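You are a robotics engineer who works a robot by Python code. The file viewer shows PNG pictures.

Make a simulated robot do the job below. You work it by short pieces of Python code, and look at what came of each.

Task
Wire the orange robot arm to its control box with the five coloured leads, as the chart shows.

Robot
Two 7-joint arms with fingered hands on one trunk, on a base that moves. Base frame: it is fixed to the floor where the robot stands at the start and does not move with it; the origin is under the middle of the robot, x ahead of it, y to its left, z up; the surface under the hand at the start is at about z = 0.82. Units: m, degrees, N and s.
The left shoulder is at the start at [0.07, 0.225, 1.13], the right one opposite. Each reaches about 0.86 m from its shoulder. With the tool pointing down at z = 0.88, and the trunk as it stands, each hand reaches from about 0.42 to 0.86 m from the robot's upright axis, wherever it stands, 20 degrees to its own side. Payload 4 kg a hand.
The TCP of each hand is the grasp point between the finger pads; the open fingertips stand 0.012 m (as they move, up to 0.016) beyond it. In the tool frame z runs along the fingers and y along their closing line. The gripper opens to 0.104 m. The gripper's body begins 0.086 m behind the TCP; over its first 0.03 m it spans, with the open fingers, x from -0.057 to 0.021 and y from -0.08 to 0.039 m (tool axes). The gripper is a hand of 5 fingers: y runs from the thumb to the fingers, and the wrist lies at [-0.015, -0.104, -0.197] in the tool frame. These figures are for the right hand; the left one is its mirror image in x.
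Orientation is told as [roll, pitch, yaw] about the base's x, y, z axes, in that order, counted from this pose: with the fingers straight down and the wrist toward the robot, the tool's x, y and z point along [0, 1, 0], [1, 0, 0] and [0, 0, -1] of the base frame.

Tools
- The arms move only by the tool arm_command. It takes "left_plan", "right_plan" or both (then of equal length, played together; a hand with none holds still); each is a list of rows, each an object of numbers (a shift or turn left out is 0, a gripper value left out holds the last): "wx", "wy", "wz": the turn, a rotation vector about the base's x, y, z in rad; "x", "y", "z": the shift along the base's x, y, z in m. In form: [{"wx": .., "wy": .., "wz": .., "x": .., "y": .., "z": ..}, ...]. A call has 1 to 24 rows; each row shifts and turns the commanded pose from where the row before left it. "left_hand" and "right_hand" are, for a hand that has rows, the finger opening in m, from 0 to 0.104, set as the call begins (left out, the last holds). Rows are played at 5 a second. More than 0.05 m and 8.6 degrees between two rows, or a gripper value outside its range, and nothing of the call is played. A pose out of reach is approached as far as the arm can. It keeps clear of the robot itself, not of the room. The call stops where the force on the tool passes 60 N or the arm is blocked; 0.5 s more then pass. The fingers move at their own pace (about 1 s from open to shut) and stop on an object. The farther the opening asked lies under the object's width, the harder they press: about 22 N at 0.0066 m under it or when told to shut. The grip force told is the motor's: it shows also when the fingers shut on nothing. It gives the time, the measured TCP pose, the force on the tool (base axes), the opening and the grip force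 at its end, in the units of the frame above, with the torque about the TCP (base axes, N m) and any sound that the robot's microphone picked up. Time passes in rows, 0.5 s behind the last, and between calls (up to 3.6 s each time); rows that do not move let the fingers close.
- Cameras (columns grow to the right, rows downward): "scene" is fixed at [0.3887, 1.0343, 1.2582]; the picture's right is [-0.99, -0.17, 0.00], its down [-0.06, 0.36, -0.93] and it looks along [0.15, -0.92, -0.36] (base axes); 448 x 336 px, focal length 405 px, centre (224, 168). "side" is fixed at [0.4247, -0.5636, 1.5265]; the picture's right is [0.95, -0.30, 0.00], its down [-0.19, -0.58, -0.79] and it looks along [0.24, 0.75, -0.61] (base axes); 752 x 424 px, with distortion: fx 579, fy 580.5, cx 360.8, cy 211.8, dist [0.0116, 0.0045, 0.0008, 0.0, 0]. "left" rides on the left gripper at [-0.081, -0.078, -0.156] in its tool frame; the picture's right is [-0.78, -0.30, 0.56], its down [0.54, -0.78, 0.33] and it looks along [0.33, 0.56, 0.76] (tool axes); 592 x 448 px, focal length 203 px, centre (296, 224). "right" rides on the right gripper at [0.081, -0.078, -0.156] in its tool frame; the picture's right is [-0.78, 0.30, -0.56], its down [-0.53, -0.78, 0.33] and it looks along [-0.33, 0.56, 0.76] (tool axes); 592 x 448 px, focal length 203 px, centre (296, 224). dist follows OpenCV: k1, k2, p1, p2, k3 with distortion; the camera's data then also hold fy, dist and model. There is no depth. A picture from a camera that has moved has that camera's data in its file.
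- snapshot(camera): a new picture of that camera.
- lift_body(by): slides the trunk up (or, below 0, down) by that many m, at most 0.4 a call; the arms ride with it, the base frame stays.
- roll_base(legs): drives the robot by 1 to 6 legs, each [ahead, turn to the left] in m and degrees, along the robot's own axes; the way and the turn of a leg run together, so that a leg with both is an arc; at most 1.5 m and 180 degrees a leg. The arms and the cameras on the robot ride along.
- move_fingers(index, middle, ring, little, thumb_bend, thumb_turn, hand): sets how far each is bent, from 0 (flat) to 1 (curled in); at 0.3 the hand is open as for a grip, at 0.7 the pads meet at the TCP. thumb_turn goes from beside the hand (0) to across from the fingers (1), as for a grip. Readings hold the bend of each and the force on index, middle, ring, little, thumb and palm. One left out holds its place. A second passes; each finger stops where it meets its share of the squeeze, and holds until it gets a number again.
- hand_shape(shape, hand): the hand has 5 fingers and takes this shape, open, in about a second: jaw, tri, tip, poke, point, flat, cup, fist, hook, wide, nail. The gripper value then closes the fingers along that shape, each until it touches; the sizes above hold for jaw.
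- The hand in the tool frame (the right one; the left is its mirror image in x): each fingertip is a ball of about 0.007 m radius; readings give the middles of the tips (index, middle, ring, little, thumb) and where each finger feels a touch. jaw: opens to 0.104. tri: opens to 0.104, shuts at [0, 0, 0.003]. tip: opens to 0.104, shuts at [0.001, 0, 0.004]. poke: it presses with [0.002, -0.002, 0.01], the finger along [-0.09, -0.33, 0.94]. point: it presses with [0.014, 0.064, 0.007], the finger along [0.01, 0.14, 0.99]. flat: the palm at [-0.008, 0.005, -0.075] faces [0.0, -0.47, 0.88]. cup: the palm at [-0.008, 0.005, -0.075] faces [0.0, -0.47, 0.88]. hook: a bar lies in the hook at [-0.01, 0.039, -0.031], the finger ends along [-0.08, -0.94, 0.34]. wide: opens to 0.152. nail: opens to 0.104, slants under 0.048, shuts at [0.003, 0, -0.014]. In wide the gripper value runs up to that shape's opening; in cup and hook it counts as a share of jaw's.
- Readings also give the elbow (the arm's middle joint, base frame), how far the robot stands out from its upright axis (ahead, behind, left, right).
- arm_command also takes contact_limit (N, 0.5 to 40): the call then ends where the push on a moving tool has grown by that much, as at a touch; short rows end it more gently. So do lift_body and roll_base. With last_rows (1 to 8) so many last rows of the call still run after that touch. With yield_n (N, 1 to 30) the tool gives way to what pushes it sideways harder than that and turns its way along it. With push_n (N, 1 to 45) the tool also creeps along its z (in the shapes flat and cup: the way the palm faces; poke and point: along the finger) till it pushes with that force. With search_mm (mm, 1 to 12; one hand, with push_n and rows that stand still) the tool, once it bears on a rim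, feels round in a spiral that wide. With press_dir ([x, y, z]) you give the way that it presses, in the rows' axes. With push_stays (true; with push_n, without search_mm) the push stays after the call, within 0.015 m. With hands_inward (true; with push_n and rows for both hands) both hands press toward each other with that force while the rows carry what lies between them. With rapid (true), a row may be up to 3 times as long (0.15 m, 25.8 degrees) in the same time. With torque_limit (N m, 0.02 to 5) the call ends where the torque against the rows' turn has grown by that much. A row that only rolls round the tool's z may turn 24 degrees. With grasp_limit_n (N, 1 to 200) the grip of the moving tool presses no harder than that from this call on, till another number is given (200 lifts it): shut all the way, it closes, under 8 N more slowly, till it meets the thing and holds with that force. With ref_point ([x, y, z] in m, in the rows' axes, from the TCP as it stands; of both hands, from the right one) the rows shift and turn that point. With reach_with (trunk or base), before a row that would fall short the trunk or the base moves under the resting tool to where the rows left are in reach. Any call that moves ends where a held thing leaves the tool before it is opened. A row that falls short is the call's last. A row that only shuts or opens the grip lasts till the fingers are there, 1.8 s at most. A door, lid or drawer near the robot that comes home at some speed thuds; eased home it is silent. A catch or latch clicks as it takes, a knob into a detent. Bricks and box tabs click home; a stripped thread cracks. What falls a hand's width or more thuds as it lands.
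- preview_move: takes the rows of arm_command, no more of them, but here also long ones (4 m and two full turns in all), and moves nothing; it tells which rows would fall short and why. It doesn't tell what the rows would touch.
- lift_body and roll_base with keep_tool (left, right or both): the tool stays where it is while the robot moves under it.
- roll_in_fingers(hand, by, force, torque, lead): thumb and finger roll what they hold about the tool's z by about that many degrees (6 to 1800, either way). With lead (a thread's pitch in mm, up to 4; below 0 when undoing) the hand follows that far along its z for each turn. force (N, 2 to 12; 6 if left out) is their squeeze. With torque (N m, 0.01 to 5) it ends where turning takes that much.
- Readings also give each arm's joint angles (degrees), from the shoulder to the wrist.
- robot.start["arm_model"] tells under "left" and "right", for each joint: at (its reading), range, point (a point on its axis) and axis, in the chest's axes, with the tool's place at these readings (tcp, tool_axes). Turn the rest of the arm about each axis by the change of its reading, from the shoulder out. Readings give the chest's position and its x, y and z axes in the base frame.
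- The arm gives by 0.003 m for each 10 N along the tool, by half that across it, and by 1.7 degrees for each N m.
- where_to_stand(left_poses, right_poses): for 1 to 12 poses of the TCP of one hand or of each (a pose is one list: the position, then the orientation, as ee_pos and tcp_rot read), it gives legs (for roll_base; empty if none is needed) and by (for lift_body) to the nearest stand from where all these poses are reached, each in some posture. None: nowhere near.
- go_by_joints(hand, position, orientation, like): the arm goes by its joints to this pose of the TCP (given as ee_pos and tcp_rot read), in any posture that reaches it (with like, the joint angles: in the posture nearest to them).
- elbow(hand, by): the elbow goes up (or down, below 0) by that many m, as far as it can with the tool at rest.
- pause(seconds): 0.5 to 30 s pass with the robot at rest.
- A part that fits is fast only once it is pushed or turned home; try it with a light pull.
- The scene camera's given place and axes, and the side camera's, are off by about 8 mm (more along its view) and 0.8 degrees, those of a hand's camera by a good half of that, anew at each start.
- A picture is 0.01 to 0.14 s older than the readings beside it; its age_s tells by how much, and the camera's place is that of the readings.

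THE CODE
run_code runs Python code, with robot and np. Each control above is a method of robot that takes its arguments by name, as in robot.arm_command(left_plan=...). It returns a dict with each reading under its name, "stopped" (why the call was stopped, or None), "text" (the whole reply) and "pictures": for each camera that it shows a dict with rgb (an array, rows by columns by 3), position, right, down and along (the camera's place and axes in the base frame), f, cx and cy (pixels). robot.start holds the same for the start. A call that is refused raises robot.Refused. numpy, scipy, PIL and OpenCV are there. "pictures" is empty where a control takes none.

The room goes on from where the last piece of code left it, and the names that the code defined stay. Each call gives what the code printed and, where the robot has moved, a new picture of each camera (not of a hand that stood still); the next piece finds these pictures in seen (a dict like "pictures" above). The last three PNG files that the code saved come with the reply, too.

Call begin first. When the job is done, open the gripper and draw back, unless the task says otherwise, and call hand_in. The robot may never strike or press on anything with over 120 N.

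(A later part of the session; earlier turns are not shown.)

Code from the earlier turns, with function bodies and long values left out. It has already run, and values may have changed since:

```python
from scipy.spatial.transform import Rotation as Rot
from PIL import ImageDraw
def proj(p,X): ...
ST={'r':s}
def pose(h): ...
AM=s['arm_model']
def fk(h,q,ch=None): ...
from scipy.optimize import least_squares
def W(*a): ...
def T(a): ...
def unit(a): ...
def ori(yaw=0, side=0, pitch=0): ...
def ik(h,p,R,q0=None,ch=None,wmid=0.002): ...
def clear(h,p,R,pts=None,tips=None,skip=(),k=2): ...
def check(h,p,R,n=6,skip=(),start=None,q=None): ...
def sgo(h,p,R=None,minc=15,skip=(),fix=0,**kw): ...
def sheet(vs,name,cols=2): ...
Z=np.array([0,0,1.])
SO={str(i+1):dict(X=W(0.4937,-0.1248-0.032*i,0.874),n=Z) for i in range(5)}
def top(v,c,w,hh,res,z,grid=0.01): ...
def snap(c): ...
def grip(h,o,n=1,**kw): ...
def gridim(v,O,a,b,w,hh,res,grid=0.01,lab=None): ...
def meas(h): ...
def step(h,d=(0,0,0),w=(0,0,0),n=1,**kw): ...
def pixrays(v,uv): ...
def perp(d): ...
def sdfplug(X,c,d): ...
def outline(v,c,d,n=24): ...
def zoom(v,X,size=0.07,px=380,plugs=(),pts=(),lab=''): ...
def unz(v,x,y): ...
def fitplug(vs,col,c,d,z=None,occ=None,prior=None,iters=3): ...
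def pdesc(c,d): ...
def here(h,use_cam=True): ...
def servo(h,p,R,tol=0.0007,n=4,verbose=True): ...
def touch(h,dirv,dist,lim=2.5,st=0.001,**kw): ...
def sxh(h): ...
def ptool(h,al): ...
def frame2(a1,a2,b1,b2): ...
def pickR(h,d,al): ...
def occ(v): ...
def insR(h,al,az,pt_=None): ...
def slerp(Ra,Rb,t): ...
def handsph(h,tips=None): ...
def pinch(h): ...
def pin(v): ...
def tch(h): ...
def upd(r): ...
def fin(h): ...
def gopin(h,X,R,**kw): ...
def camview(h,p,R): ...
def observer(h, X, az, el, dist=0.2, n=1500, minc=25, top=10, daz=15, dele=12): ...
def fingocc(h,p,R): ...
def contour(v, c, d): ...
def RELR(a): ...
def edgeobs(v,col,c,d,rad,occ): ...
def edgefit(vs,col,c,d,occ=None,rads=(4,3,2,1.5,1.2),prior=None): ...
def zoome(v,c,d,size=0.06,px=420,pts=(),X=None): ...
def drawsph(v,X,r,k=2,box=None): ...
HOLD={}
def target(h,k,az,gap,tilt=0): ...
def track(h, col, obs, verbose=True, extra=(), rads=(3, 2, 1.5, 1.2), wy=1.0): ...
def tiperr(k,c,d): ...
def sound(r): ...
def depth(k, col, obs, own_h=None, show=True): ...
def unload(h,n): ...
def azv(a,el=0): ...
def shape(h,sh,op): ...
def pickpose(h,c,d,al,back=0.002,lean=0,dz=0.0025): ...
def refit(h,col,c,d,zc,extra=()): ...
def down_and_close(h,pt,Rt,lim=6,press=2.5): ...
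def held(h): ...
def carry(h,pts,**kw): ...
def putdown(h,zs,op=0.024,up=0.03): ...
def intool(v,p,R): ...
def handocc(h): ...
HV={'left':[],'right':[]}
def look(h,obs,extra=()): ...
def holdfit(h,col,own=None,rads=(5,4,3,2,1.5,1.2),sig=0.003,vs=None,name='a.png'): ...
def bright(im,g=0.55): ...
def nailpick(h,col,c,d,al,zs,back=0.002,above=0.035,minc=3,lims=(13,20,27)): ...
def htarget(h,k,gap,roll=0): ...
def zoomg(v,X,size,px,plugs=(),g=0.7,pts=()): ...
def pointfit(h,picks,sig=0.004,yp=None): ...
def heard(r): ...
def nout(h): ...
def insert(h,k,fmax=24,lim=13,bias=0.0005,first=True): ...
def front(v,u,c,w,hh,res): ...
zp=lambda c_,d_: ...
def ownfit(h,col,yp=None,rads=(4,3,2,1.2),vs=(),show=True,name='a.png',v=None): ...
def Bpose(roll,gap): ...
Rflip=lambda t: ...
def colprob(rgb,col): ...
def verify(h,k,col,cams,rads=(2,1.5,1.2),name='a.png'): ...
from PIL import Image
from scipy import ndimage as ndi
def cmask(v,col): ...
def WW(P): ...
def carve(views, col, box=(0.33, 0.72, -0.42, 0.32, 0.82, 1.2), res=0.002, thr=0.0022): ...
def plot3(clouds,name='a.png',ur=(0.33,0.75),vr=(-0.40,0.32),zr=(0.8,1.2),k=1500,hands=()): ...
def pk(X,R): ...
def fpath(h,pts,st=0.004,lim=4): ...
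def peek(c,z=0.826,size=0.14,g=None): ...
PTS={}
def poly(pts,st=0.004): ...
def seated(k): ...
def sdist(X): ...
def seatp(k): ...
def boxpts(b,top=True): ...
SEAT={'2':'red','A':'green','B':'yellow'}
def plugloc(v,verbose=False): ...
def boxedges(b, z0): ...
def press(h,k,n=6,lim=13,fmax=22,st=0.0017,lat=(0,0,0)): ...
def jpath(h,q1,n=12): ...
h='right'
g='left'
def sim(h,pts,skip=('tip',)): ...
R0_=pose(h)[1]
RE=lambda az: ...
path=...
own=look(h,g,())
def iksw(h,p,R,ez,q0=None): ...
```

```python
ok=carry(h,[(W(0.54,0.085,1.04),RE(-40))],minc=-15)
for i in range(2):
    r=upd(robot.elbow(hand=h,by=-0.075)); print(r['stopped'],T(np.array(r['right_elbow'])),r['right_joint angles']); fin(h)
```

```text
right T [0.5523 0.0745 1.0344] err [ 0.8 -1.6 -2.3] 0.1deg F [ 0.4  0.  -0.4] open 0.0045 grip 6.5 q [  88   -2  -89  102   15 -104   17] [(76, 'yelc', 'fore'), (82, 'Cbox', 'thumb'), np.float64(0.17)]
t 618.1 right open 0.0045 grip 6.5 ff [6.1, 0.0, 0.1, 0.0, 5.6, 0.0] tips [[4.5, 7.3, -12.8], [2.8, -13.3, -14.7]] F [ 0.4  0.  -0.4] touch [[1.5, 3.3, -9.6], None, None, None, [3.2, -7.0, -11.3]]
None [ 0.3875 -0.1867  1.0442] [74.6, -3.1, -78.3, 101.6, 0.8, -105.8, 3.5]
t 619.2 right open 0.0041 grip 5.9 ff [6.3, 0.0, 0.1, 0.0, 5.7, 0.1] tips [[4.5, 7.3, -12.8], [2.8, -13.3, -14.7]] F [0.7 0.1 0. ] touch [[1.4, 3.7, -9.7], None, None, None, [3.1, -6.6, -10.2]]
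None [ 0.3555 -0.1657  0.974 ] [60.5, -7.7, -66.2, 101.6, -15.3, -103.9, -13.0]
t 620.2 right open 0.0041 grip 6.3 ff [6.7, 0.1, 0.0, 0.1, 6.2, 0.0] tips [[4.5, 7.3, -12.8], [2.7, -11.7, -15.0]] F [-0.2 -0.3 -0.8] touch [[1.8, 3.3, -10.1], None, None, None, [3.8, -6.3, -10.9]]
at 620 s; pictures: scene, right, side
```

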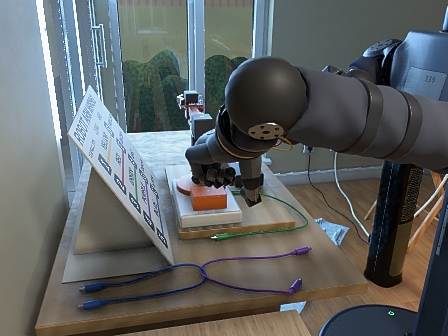

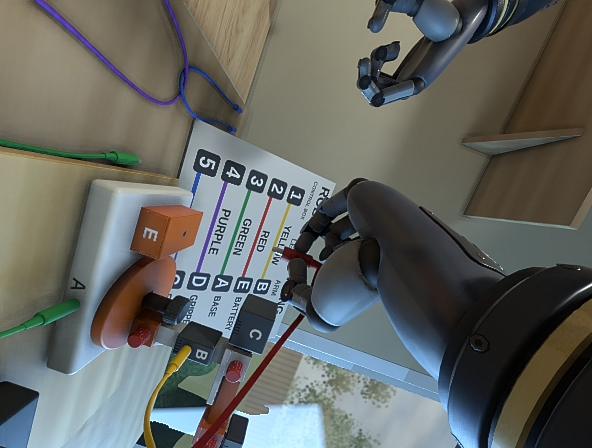

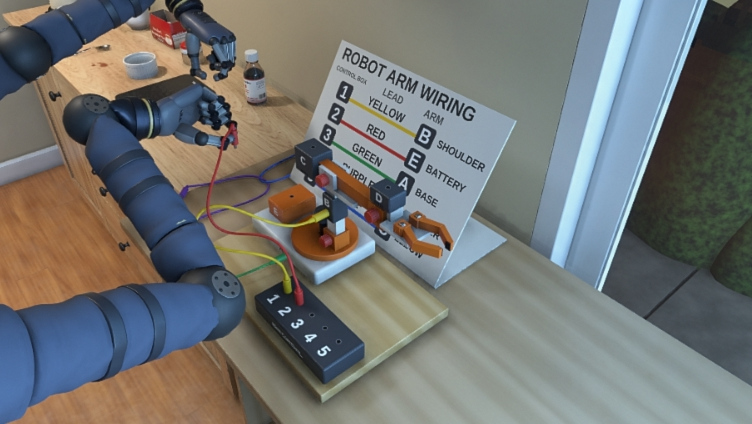

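```python
r=upd(robot.elbow(hand=h,by=-0.025))
ok=carry(h,[(W(0.575,0.07,0.975),RE(-40))],minc=-40); print(T(np.array(ST['r']['right_elbow'])))
pi,Ri=target(h,'E',-40,0.015)
ok=ok and carry(h,[(pi+Ri@pinch(h),Ri)],minc=-40); print(T(np.array(ST['r']['right_elbow'])))
nh=verify(h,'E','red',('side',g),rads=(3,2,1.5,1.2))
```

```text
right T [0.5867 0.0605 0.9704] err [ 0.1 -0.6 -1.3] 0.4deg F [ 0.   0.1 -0.1] open 0.0038 grip 6.0 q [ 58  -1 -72  98 -15 -94  -5] [(-10, 'yelc', 'fore'), (73, 'cbox', 'elbow'), np.float64(0.33)]
t 622.7 right open 0.0038 grip 6.0 ff [6.7, 0.0, 0.1, 0.0, 6.0, 0.1] tips [[4.5, 7.3, -12.8], [2.7, -11.7, -15.0]] F [ 0.   0.1 -0.1] touch [[1.9, 2.6, -9.6], None, None, None, [3.2, -6.8, -10.8]]
[ 0.3517 -0.2042  0.9617]
right T [0.6239 0.0325 0.9407] err [ 0.2 -1.6  0.9] 0.3deg F [ 0.3 -0.   0. ] open 0.0038 grip 6.1 q [ 57   3 -71  93 -15 -86  -3] [(-13, 'yelc', 'fore'), (32, 'E', 'index'), np.float64(1.0)]
t 624.2 right open 0.0038 grip 6.1 ff [6.8, 0.0, 0.0, 0.0, 6.2, 0.1] tips [[4.5, 7.3, -12.8], [2.7, -11.7, -15.0]] F [ 0.3 -0.   0. ] touch [[1.9, 2.4, -9.5], None, None, None, [3.6, -7.9, -10.8]]
[ 0.3515 -0.2242  0.9553]
by hand: tip rel socket E [-0.5 -1.1 14.6] tilt 0.2 [ 0.001 -0.003 -1.   ]
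by sight: tip rel socket E [-1.5 -0.5 15. ] tilt 4.3 [-0.069  0.029 -0.997]
n [36, 0, 36] med 0.15 tipsd 0.46mm angsd 1.0 bias [-0.09 -0.35] lm [22, 13, 9]
at 624 s; pictures: scene, right, side, a.png
```

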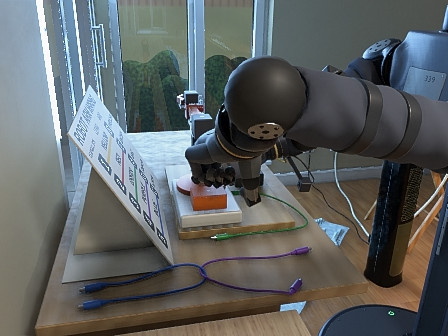

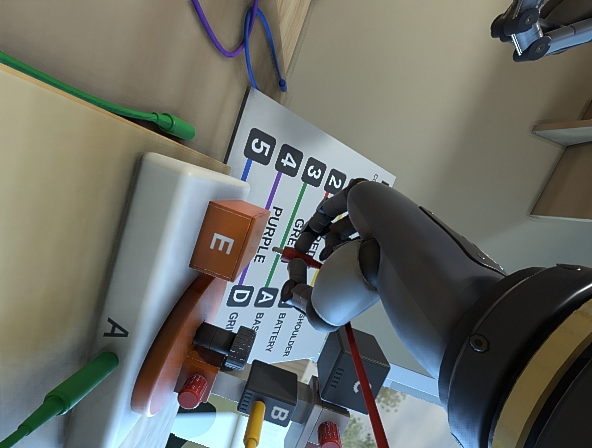

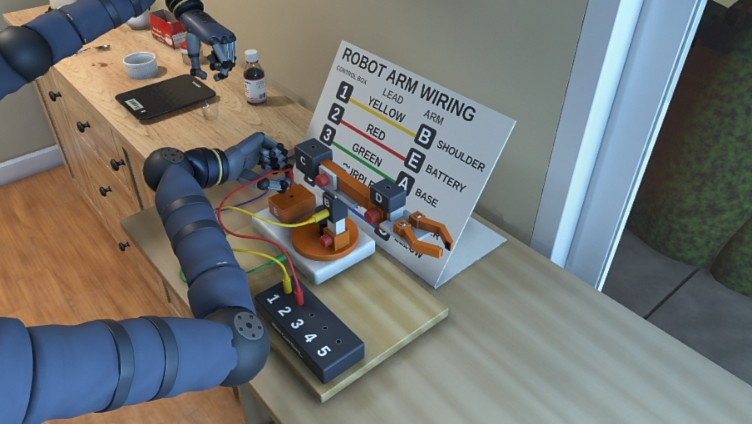

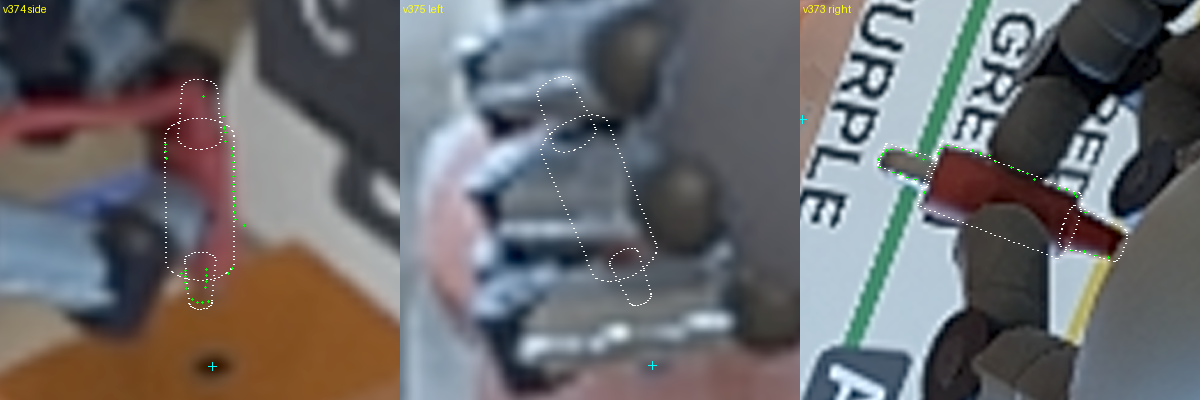

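```python
HOLD[h]=nh; print((nh[0]*1000).round(1),nh[1].round(3))
pi,Ri=target(h,'E',-40,0.0035); servo(h,pi,Ri,n=4,tol=0.0006)
nh=verify(h,'E','red',('side',),rads=(2,1.5,1.2))
```

```text
[ 2.9 -1.5 -8.9] [ 0.95  -0.041  0.31 ]
servo right left over mm [-0.1 -0.5 -0.1] deg 0.3 lm 9
by hand: tip rel socket E [0.2 0.5 3.6] tilt 0.3 [ 0.004 -0.003 -1.   ]
by sight: tip rel socket E [0.3 0.5 3.7] tilt 2.3 [ 0.037 -0.016 -0.999]
n [36, 34] med 0.14 tipsd 0.39mm angsd 0.9 bias [ 0.76 -0.36] lm [22, 9]
at 625 s; pictures: scene, right, side, a.png
```

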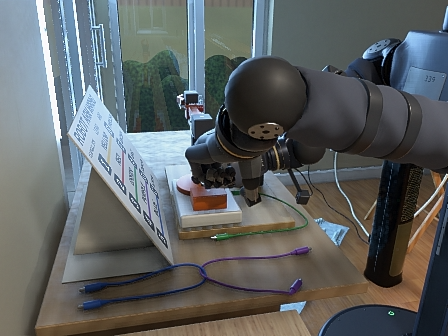

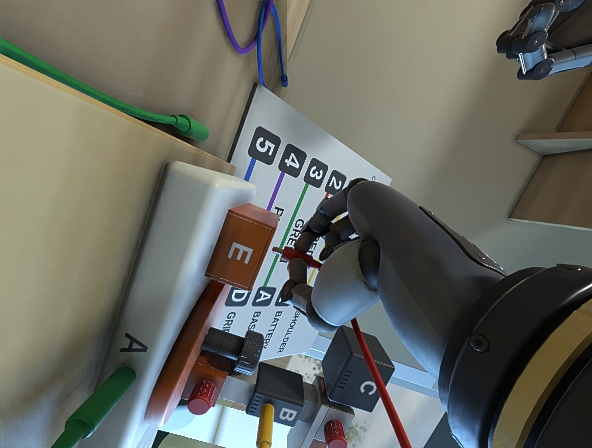

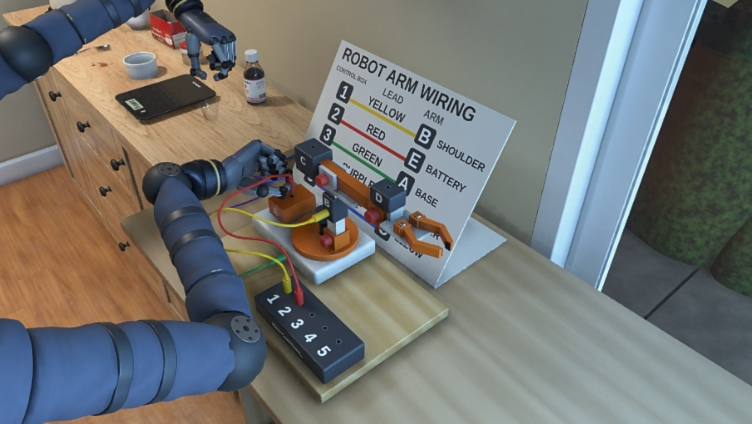

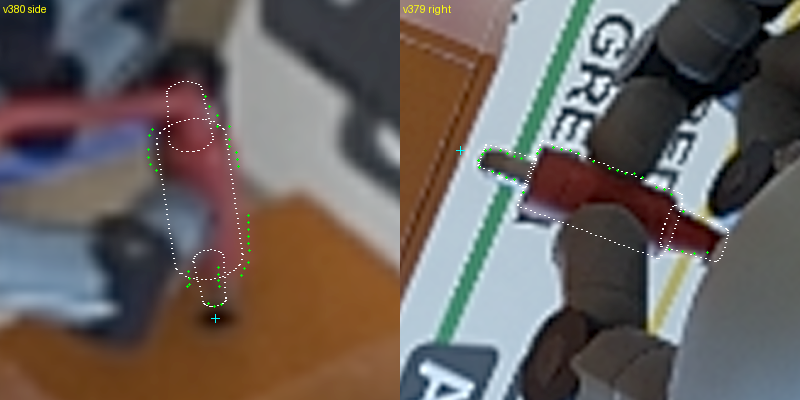

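```python
HOLD[h]=((nh[0]+HOLD[h][0])/2,unit(nh[1]+HOLD[h][1]))
print(insert(h,'E',lim=12))
```

```text
depth 2.3 lat [-1.3  0.5  0. ] Fn 2.6 Flat [-0.3  2.   0. ] grip 9.4 [[4.8, 2.9, -8.8], [2.5, -6.6, -10.6]] []
depth 3.4 lat [-0.5  0.4  0. ] Fn 4.2 Flat [-0.9 -0.5  0. ] grip 11.3 [[1.9, 2.6, -9.0], [3.0, -7.0, -9.7]] []
depth 4.4 lat [-0.3  0.4  0. ] Fn 5.7 Flat [-1.8 -0.1  0. ] grip 11.5 [[0.8, 2.7, -9.3], [3.7, -6.5, -10.2]] []
depth 5.4 lat [-0.2  0.   0. ] Fn 6.4 Flat [ 0.  -0.4  0. ] grip 11.6 [[0.5, 2.8, -9.9], [3.1, -6.7, -9.9]] []
depth 7.1 lat [0.6 0.2 0. ] Fn 9.2 Flat [-1.3 -1.4  0. ] grip 11.7 [[1.4, 3.5, -10.1], [3.9, -7.2, -10.2]] []
depth 8.2 lat [0.4 0.  0. ] Fn 10.4 Flat [-0.6 -0.3  0. ] grip 12.1 [[1.2, 3.4, -10.2], [1.3, -7.0, -10.3]] []
depth 12.2 lat [-0.1  0.   0. ] Fn 7.9 Flat [-0.8  1.   0. ] grip 12.0 [[2.7, 4.5, -10.0], [1.0, -6.3, -11.6]] ['heard: snap']
t 632.5 right open 0.0037 grip 12.0 ff [11.4, 0.0, 0.0, 0.0, 11.6, 0.1] tips [[4.5, 7.3, -12.8], [1.7, -12.0, -15.2]] F [-0.8  1.   7.9] touch [[2.7, 4.5, -10.0], None, None, None, [1.0, -6.3, -11.6]]
True
at 632 s; pictures: scene, right, side, b.png
```

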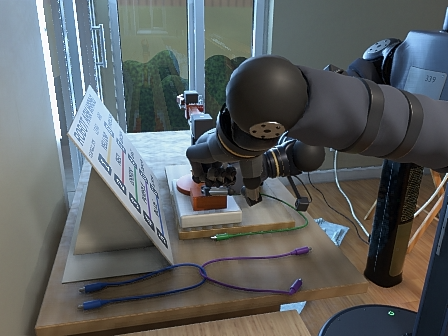

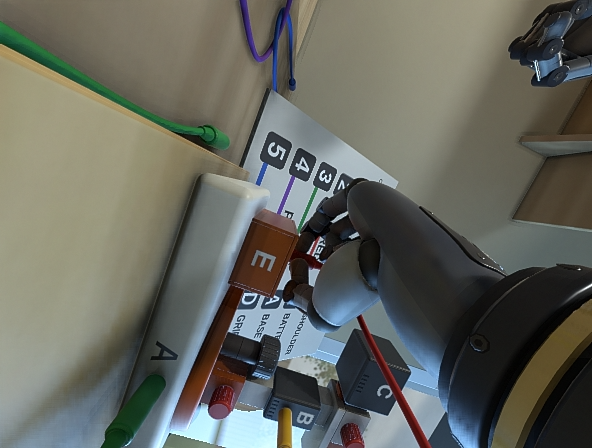

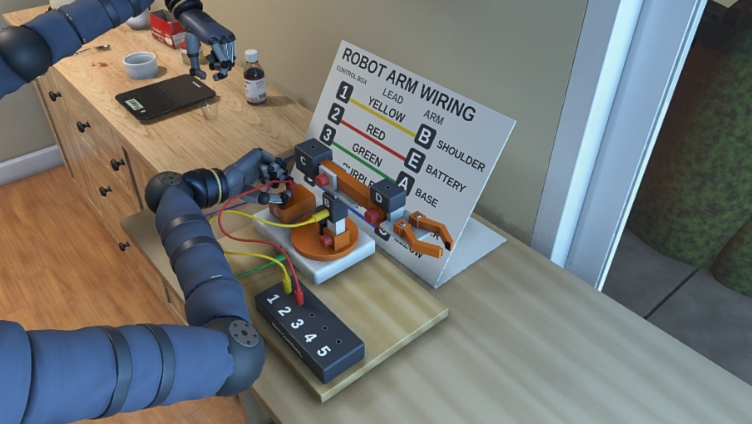

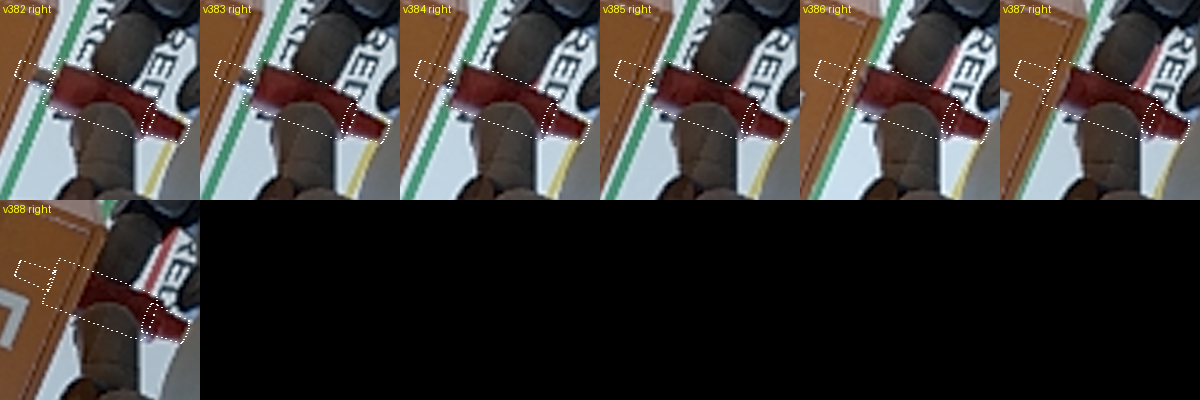

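```python
def release(h,k,dist=0.03):
    unload(h,SO[k]['n']); grip(h,0.021,2)
    p,R=pose(h); back=-(R@nout(h)); back=unit(back*[1,1,0]); print('back',T(back))
    step(h,back*dist+Z*0.004,n=5); fin(h); return back
release(h,'E'); seated('E'); SEAT['E']='red'
sgo(h,pose(h)[0]+azv(135,0)*0.06+Z*0.015,None,minc=-30,step=0.015)
vv=[snap('side'),snap(g),snap(h)]
sheet([zoomg(v,seatp('E')[0],0.09,450,[seatp('E')]) for v in vv],'a.png',3)
```

```text
t 636.1 right open 0.0035 grip 12.6 ff [13.4, 0.0, 0.0, 0.0, 11.5, 0.0] tips [[4.5, 7.3, -12.8], [3.7, -11.5, -15.4]] F [0.2 2.1 1.3] touch [[2.8, 3.8, -10.2], None, None, None, [1.9, -6.5, -10.5]]
back [-0.7599  0.6501  0.    ]
t 639.1 right open 0.0209 grip 0.2 ff [0.0, 0.0, 0.1, 0.1, 0.0, 0.1] tips [[1.9, 18.3, -13.3], [2.3, -18.6, -15.6]] F [0.1 1.1 0.1] touch None
right T [0.5589 0.0948 0.9332] err [-0.5  0.   1. ] 0.0deg F [-0.1 -0.4  0. ] open 0.0209 grip 0.0 q [ 58  -6 -82  92 -21 -97   3] [(13, 'E', 'tip_thumb'), (30, 'yelc', 'fore'), np.float64(0.17)]
at 640 s; pictures: scene, right, side, a.png
```

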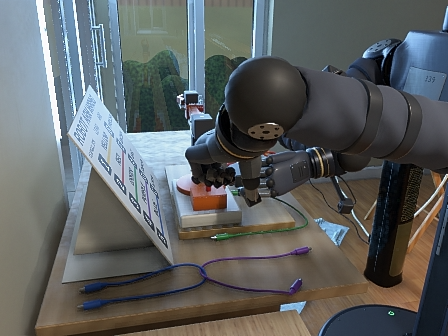

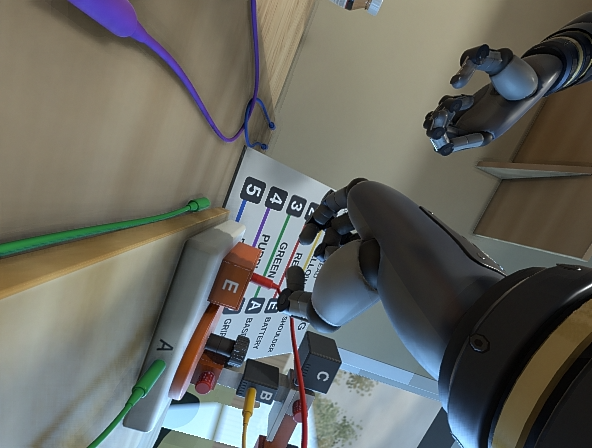

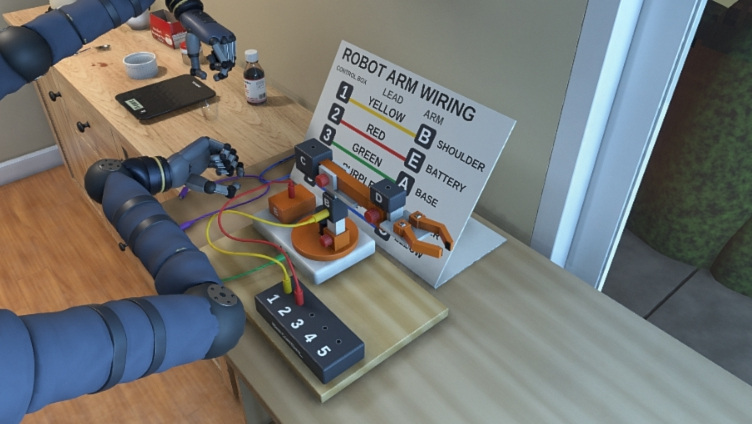

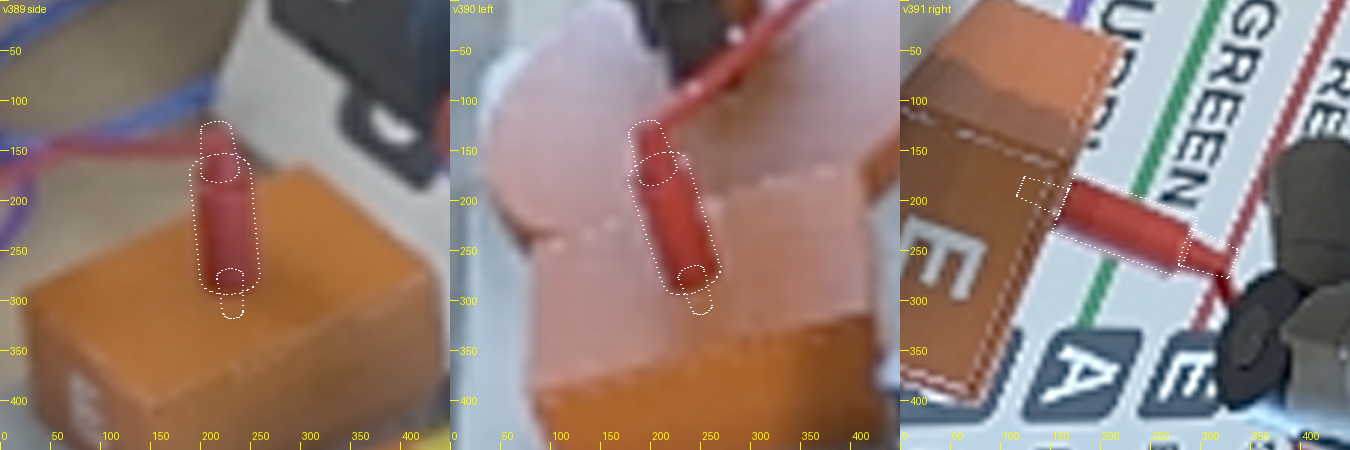

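```python
va=[snap('left'),snap('side')]
Rd=ori(10,0,0)
print(check(h,W(0.52,0.14,0.98),slerp(pose(h)[1],Rd,0.5)))
sgo(h,W(0.52,0.14,0.98),slerp(pose(h)[1],Rd,0.5),minc=-10,step=0.02)
sgo(h,W(0.47,0.13,0.96),Rd,minc=-10,step=0.02)
vv=[snap('left'),snap('side'),snap('right')]
top(vv[0],(0.55,0.13),0.36,0.40,0.0004,0.823,0.02).save('a.png')
CL={col:carve([vv[0],vv[1]],col,box=(0.36,0.63,-0.2,0.12,0.90,1.1)) for col in('yellow','red')}
plot3(CL,'b.png',zr=(0.8,1.1),k=1200)
```

```text
([(-10, 'yelc', 'fore'), (84, 'cbox', 'elbow'), np.float64(0.5)], 9, np.float64(0.0), array([ 104.,  -13., -102.,   87.,   51.,  -92.,   64.]))
right T [0.5224 0.1411 0.9804] err [2.4 1.1 0.4] 0.4deg F [ 0.1 -0.5 -0.3] open 0.0209 grip 0.1 q [  71  -14  -72   88    9 -110   33] [(-10, 'yelc', 'fore'), (84, 'cbox', 'elbow'), np.float64(0.5)]
right T [0.4701 0.1274 0.9598] err [ 0.1 -2.6 -0.2] 0.5deg F [-0.2 -0.9 -1. ] open 0.0209 grip 0.0 q [  71   -3  -68  101   35 -108   72] [(15, 'yelc', 'fore'), (91, 'other', 'cam'), np.float64(0.17)]
at 644 s; pictures: scene, right, side, a.png, b.png
```

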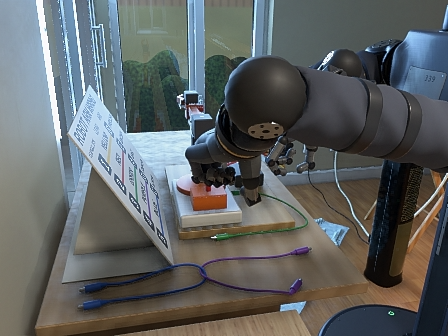

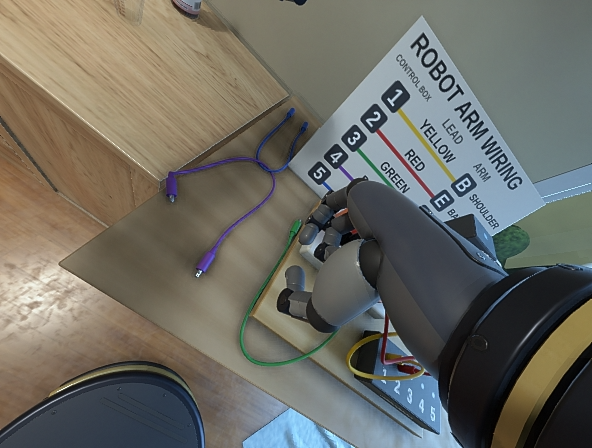

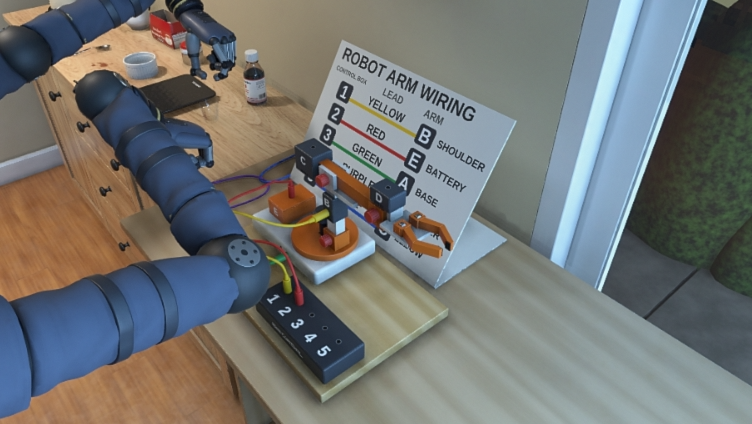

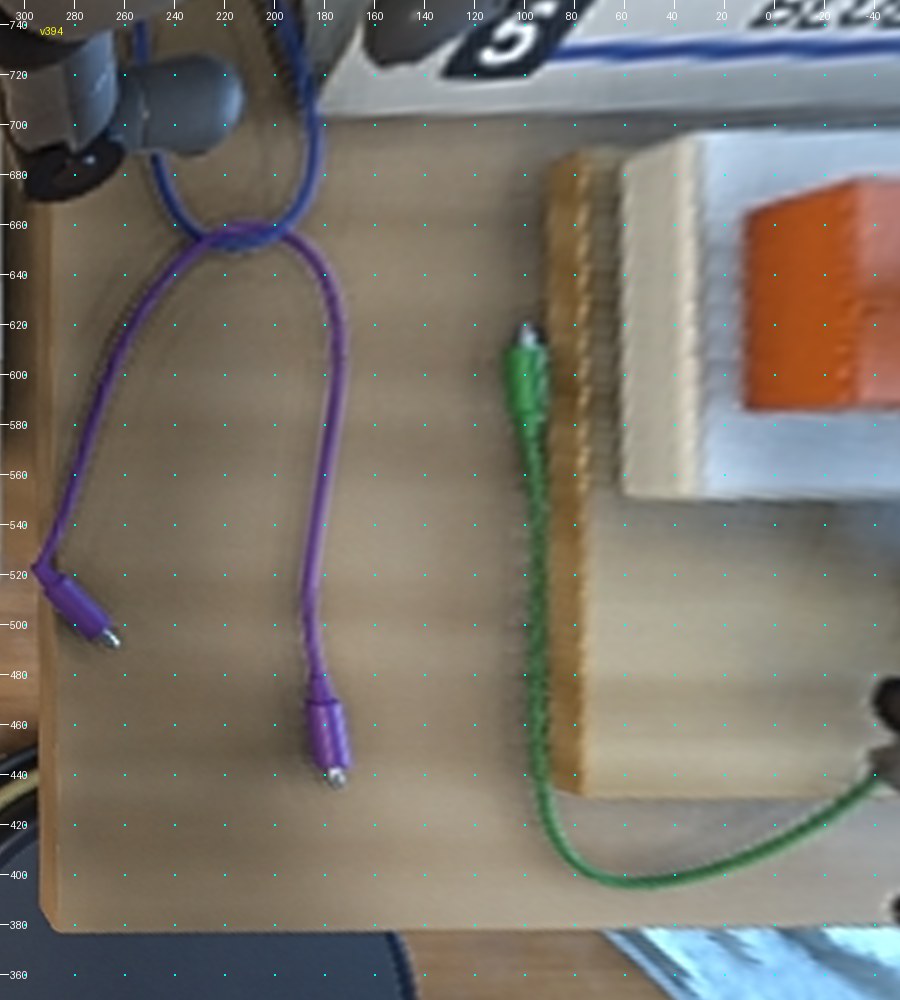

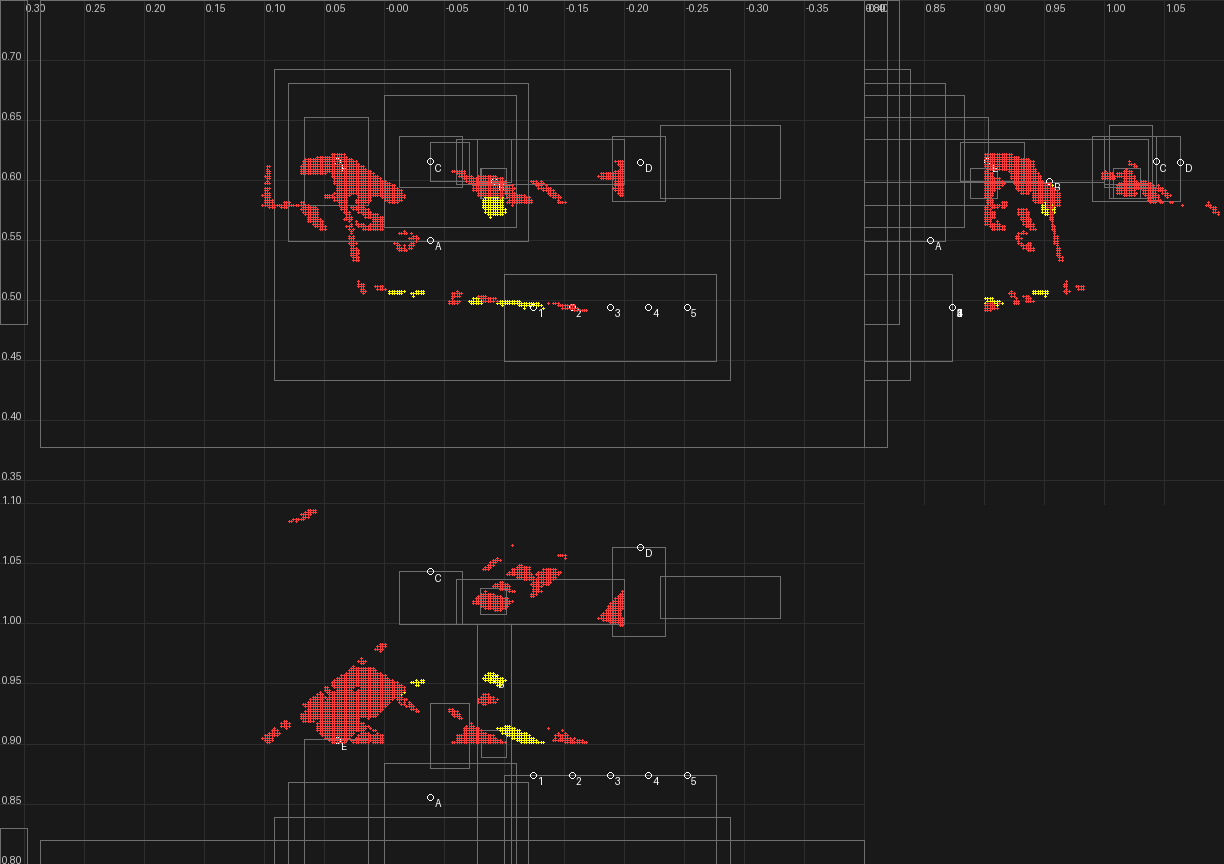

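```python
def resamp(P,n):
    s=np.r_[0,np.cumsum(np.linalg.norm(np.diff(P,axis=0),axis=1))]; t=np.linspace(0,s[-1],n); return np.stack([np.interp(t,s,P[:,i]) for i in range(3)],1)
def snake(views,col,init,L=None,n=26,name=None,scales=(14,7,3,1.5),bend=250):
    P=resamp(np.array(init,float),n); DT=[]
    for v in views:
        m=cmask(v,col); DT.append(ndi.gaussian_filter(ndi.distance_transform_edt(~m)-0.3*np.minimum(ndi.distance_transform_edt(m),2)+0.6,0.7))
    def full(x): return np.vstack([P[0],x.reshape(-1,3),P[-1]])
    def res(x,s):
        Q=full(x); M=np.vstack([Q,(Q[1:]+Q[:-1])/2]); X=WW(M); o=[]
        for v,D in zip(views,DT):
            uv=proj(v,X); d=ndi.map_coordinates(D,[uv[:,1]-0.5,uv[:,0]-0.5],order=1,mode='nearest'); o.append(np.sqrt(np.log1p((d/s)**2)+1e-9))
        l=np.linalg.norm(np.diff(Q,axis=0),axis=1); o.append((l-l.mean())*600); o.append(np.diff(Q,2,axis=0).ravel()*bend)
        if L: o.append([(l.sum()-L)*100])
        return np.concatenate(o)
    x=P[1:-1].ravel()
    for s in scales: x=least_squares(res,x,args=(s,),x_scale=0.01,max_nfev=25).x
    Q=full(x); print(col,'len %.3f'%np.linalg.norm(np.diff(Q,axis=0),axis=1).sum()); return Q
def overlay(views,curves,name='a.png',k=1):
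    ims=[]
    for v in views:
        im=Image.fromarray(v['rgb']); im=im.resize((int(im.width*k),int(im.height*k))); d=ImageDraw.Draw(im)
        for Q in curves:
            for q in proj(v,WW(Q))*k: d.ellipse([q[0]-1.5,q[1]-1.5,q[0]+1.5,q[1]+1.5],fill=(0,255,255))
        ims.append(im)
    sheet(ims,name,len(ims))
neck=lambda k:T(SO[k]['X']+SO[k]['n']*0.035)
views=[vv[0],vv[2],va[0],va[1]]
Qy=snake(views,'yellow',[neck('B'),(0.5,-0.075,0.975),(0.44,-0.06,1.0),(0.41,-0.07,0.98),(0.44,-0.1,0.95),neck('1')],0.385)
Qr=snake(views,'red',[neck('E'),(0.55,0.03,0.96),(0.50,0.0,0.975),(0.48,-0.06,0.98),(0.485,-0.12,0.96),neck('2')])
overlay([vv[0],vv[2],va[1]],[Qy,Qr]); print(Qy[::3].round(3)); print(Qr[::3].round(3))
```

```text
yellow len 0.356
red len 0.326
[[ 0.564 -0.092  0.955]
 [ 0.53  -0.063  0.947]
 [ 0.501 -0.031  0.954]
 [ 0.473 -0.004  0.966]
 [ 0.448  0.016  0.945]
 [ 0.435 -0.015  0.925]
 [ 0.448 -0.056  0.927]
 [ 0.482 -0.08   0.924]
 [ 0.497 -0.111  0.908]]
[[ 0.615  0.039  0.938]
 [ 0.583  0.06   0.932]
 [ 0.555  0.045  0.948]
 [ 0.527  0.022  0.966]
 [ 0.503 -0.005  0.957]
 [ 0.503 -0.037  0.934]
 [ 0.506 -0.069  0.916]
 [ 0.5   -0.108  0.917]
 [ 0.495 -0.145  0.91 ]]
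at 644 s; pictures: none, as the robot has not moved
```

```python
def overlay(views,curves,name='a.png',size=0.4,X=None):
    X=WW(np.vstack(curves)).mean(0) if X is None else X
    sheet([zoom(v,X,size,560,pts=list(WW(np.vstack(curves)))) for v in views],name,len(views))
overlay([vv[0],vv[2],va[1]],[Qy,Qr],size=0.32)
```

```text
at 644 s; pictures: a.png
```

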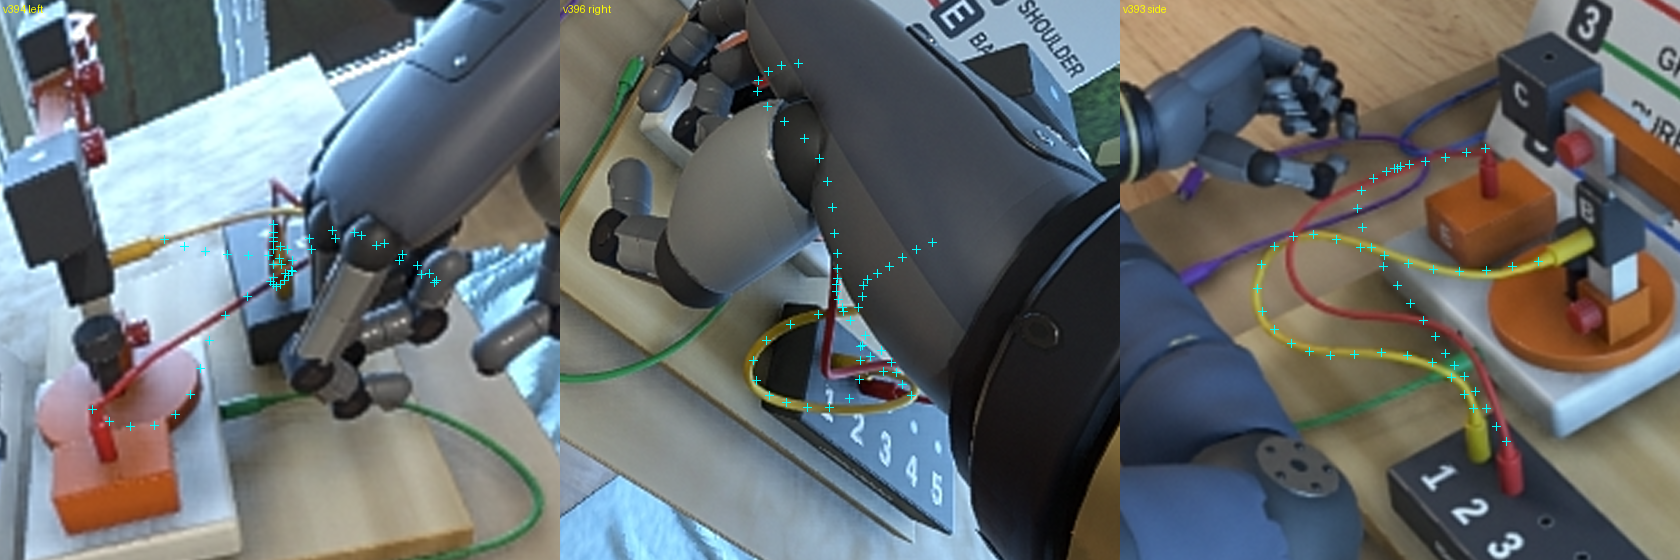

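```python
PTS['redc']=(poly([(0.615,0.039,0.94),(0.55,0.028,0.96),(0.48,0.0,0.975),(0.455,-0.05,0.97),(0.48,-0.11,0.955),(0.494,-0.157,0.91)]),0.002)
h='right'
sgo(h,W(0.47,0.10,1.08),ori(20,20,-15),minc=0,step=0.025)
sgo(h,W(0.48,-0.05,1.14),ori(30,20,-20),minc=10)
sgo(h,W(0.47,-0.25,1.13),ori(35,15,-15),minc=10)
vr0=snap('right')
sgo(h,W(0.45,-0.38,1.07),ori(35,15,-10),minc=10)
h='left'; g='right'
views=[snap('left'),snap('side'),snap('right'),vr0]
CL={col:carve(views[:3],col,box=(0.36,0.59,-0.2,0.12,0.90,1.1),thr=0.004) for col in('yellow','red')}
plot3(CL,'b.png',zr=(0.8,1.1),k=1200)
```

```text
right T [0.4691 0.0986 1.0788] err [-0.9 -1.4 -1.2] 0.3deg F [ 0.3 -0.6 -1.1] open 0.0209 grip 0.2 q [ 78  15 -59 118  46 -86  73] [(49, 'yelc', 'fore'), (76, 'redc', 'c_little'), np.float64(0.17)]
right T [ 0.48   -0.0483  1.1413] err [-0.   1.7  1.3] 0.2deg F [-0.2 -0.3  0.2] open 0.0209 grip 0.0 q [ 74  40 -40 122  73 -76  47] [(84, 'yelc', 'thumb'), (126, 'Cbox', 'c_little'), np.float64(0.67)]
right T [ 0.4699 -0.25    1.1286] err [-0.1 -0.  -1.4] 0.4deg F [ 0.7 -0.5  0. ] open 0.0209 grip 0.0 q [ 60  67 -22 113 102 -78  11] [(96, 'yelc', 'tip_thumb'), (133, 'Dbox', 'c_little'), np.float64(0.17)]
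right T [ 0.4509 -0.3798  1.0731] err [0.9 0.2 3.1] 0.1deg F [-0.2 -0.7 -0.3] open 0.0209 grip 0.0 q [ 39  89 -19 102 124 -70 -19] [(117, 'Dbox', 'index'), (129, 'grip', 'c_little'), np.float64(0.17)]
at 650 s; pictures: scene, right, side, b.png
```

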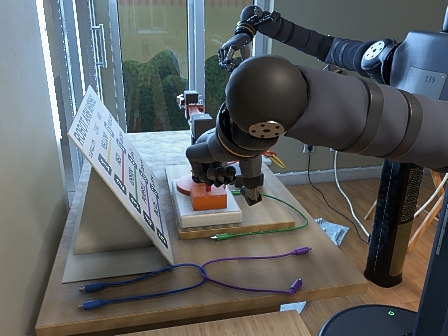

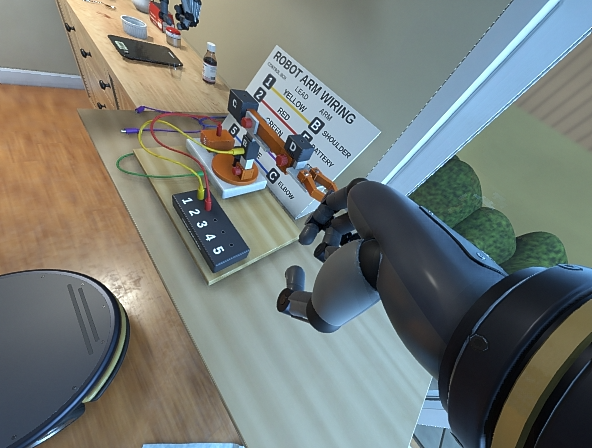

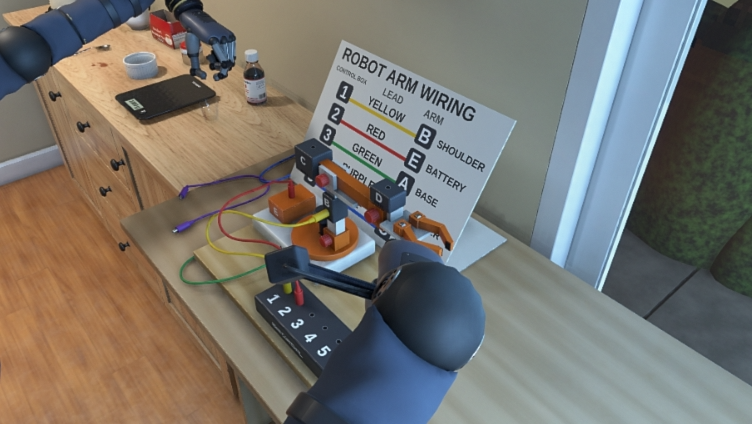

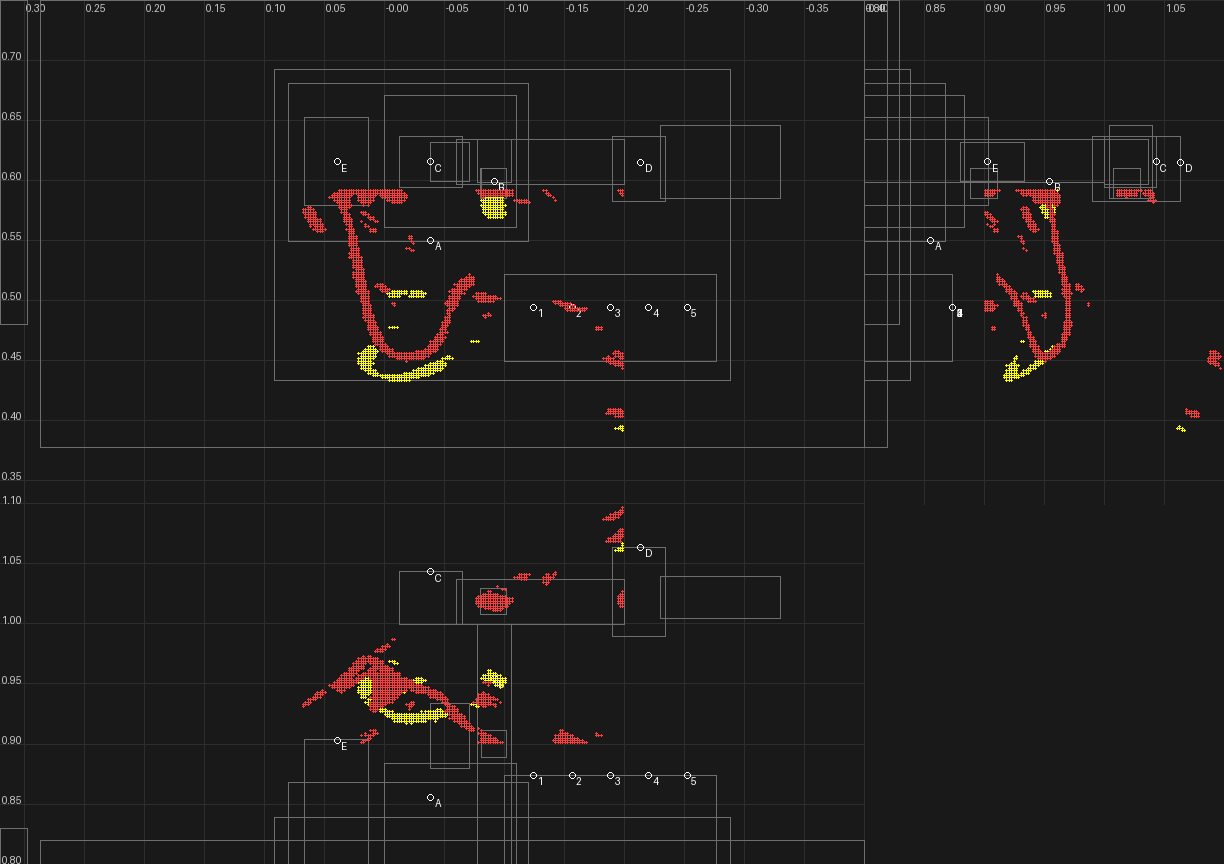

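```python
Qy=snake(views,'yellow',[neck('B'),(0.52,-0.085,0.975),(0.46,-0.07,1.02),(0.415,-0.07,1.0),(0.44,-0.1,0.96),neck('1')],0.385,scales=(30,14,7,3,1.5),bend=150)
Qr=snake(views,'red',[neck('E'),(0.55,0.02,0.97),(0.48,-0.02,1.0),(0.44,-0.08,1.0),(0.47,-0.13,0.965),neck('2')],0.385,scales=(30,14,7,3,1.5),bend=150)
overlay([views[0],views[3],views[1]],[Qy,Qr],size=0.32); print(Qy[::3].round(3)); print(Qr[::3].round(3))
```

```text
yellow len 0.359
red len 0.365
[[ 0.564 -0.092  0.955]
 [ 0.531 -0.064  0.947]
 [ 0.502 -0.03   0.954]
 [ 0.473 -0.004  0.967]
 [ 0.448  0.019  0.944]
 [ 0.434 -0.01   0.921]
 [ 0.447 -0.048  0.924]
 [ 0.47  -0.082  0.931]
 [ 0.495 -0.11   0.911]]
[[ 0.615  0.039  0.938]
 [ 0.575  0.033  0.955]
 [ 0.534  0.023  0.963]
 [ 0.492  0.014  0.971]
 [ 0.456 -0.004  0.96 ]
 [ 0.459 -0.04   0.943]
 [ 0.494 -0.062  0.93 ]
 [ 0.506 -0.103  0.929]
 [ 0.499 -0.143  0.908]]
at 650 s; pictures: a.png
```

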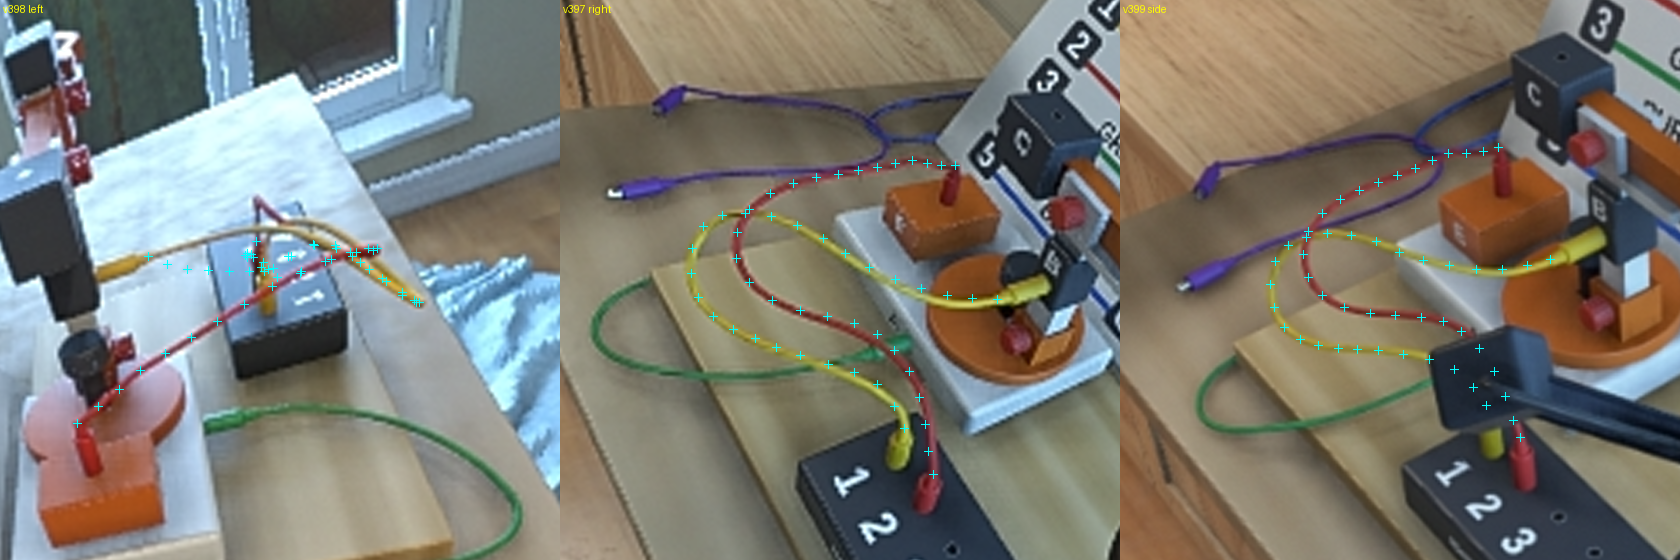

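```python
PTS['yelc']=(poly(Qy),0.006); PTS['redc']=(poly(Qr),0.004)
sgo(h,W(0.50,0.20,0.98),ori(-45,-10,0),minc=10)
upd(robot.hand_shape(shape='poke',hand=h)); upd(robot.pause(seconds=0.6)); upd(robot.pause(seconds=0.5)); PK=np.array(ST['r'][h+'_fingertips'][0]); print(PK)
Rp=ori(-50,0,0)
for X in(W(0.417,0.072,0.83),W(0.5,0.105,0.83),W(0.57,0.105,0.83),W(0.6,0.105,0.83)):
    p=pk(X,Rp); q,e,mg,pts=ik(h,p,Rp); print(q.round(0),round(mg),clear(h,p,Rp,pts,skip=('tip',),k=4))
sgo(h,pk(W(0.417,0.075,0.90),Rp),Rp,minc=0,skip=('tip',))
servo(h,pk(W(0.417,0.072,0.85),Rp),Rp)
a,s,o=peek((0.42,0.09),size=0.14)
```

```text
left T [0.4995 0.2016 0.9804] err [-0.5  1.6  0.4] 0.2deg F [-0.3  0.4 -0.1] open 0.0211 grip 0.2 q [ 78  63 -66 110  98 -66   3] [(141, 'redc', 'index'), (148, 'E', 'index'), np.float64(1.0)]
[-0.0022  0.0008  0.0033]
[ 57.  49. -74. 129.  51. -63.  29.] 15 [(-3, 'board', 'mid'), (16, 'table', 'mid'), (22, 'yelc', 'index'), (56, 'redc', 'index')]
[ 59.  48. -69. 113.  63. -59.  12.] 31 [(-2, 'board', 'index'), (13, 'base', 'mid'), (16, 'table', 'mid'), (44, 'E', 'ring')]
[ 64.  41. -71.  97.  70. -56.   2.] 47 [(-5, 'base', 'index'), (-2, 'board', 'index'), (5, 'E', 'index'), (16, 'table', 'mid')]
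[ 63.  37. -67.  89.  71. -58.  -4.] 55 [(-5, 'base', 'index'), (-2, 'board', 'index'), (5, 'E', 'index'), (16, 'table', 'mid')]
left T [0.4207 0.0786 0.9052] err [2.5 1.6 1.9] 0.3deg F [-0.2 -0.2 -0.1] open 0.0002 grip 0.1 q [ 73  50 -76 132  64 -66  33] [(24, 'yelc', 'index'), (45, 'redc', 'mid'), np.float64(1.0)]
servo left left over mm [0.6 0.1 0.1] deg 0.5 lm 17
at 657 s; pictures: scene, left, side, a.png
```

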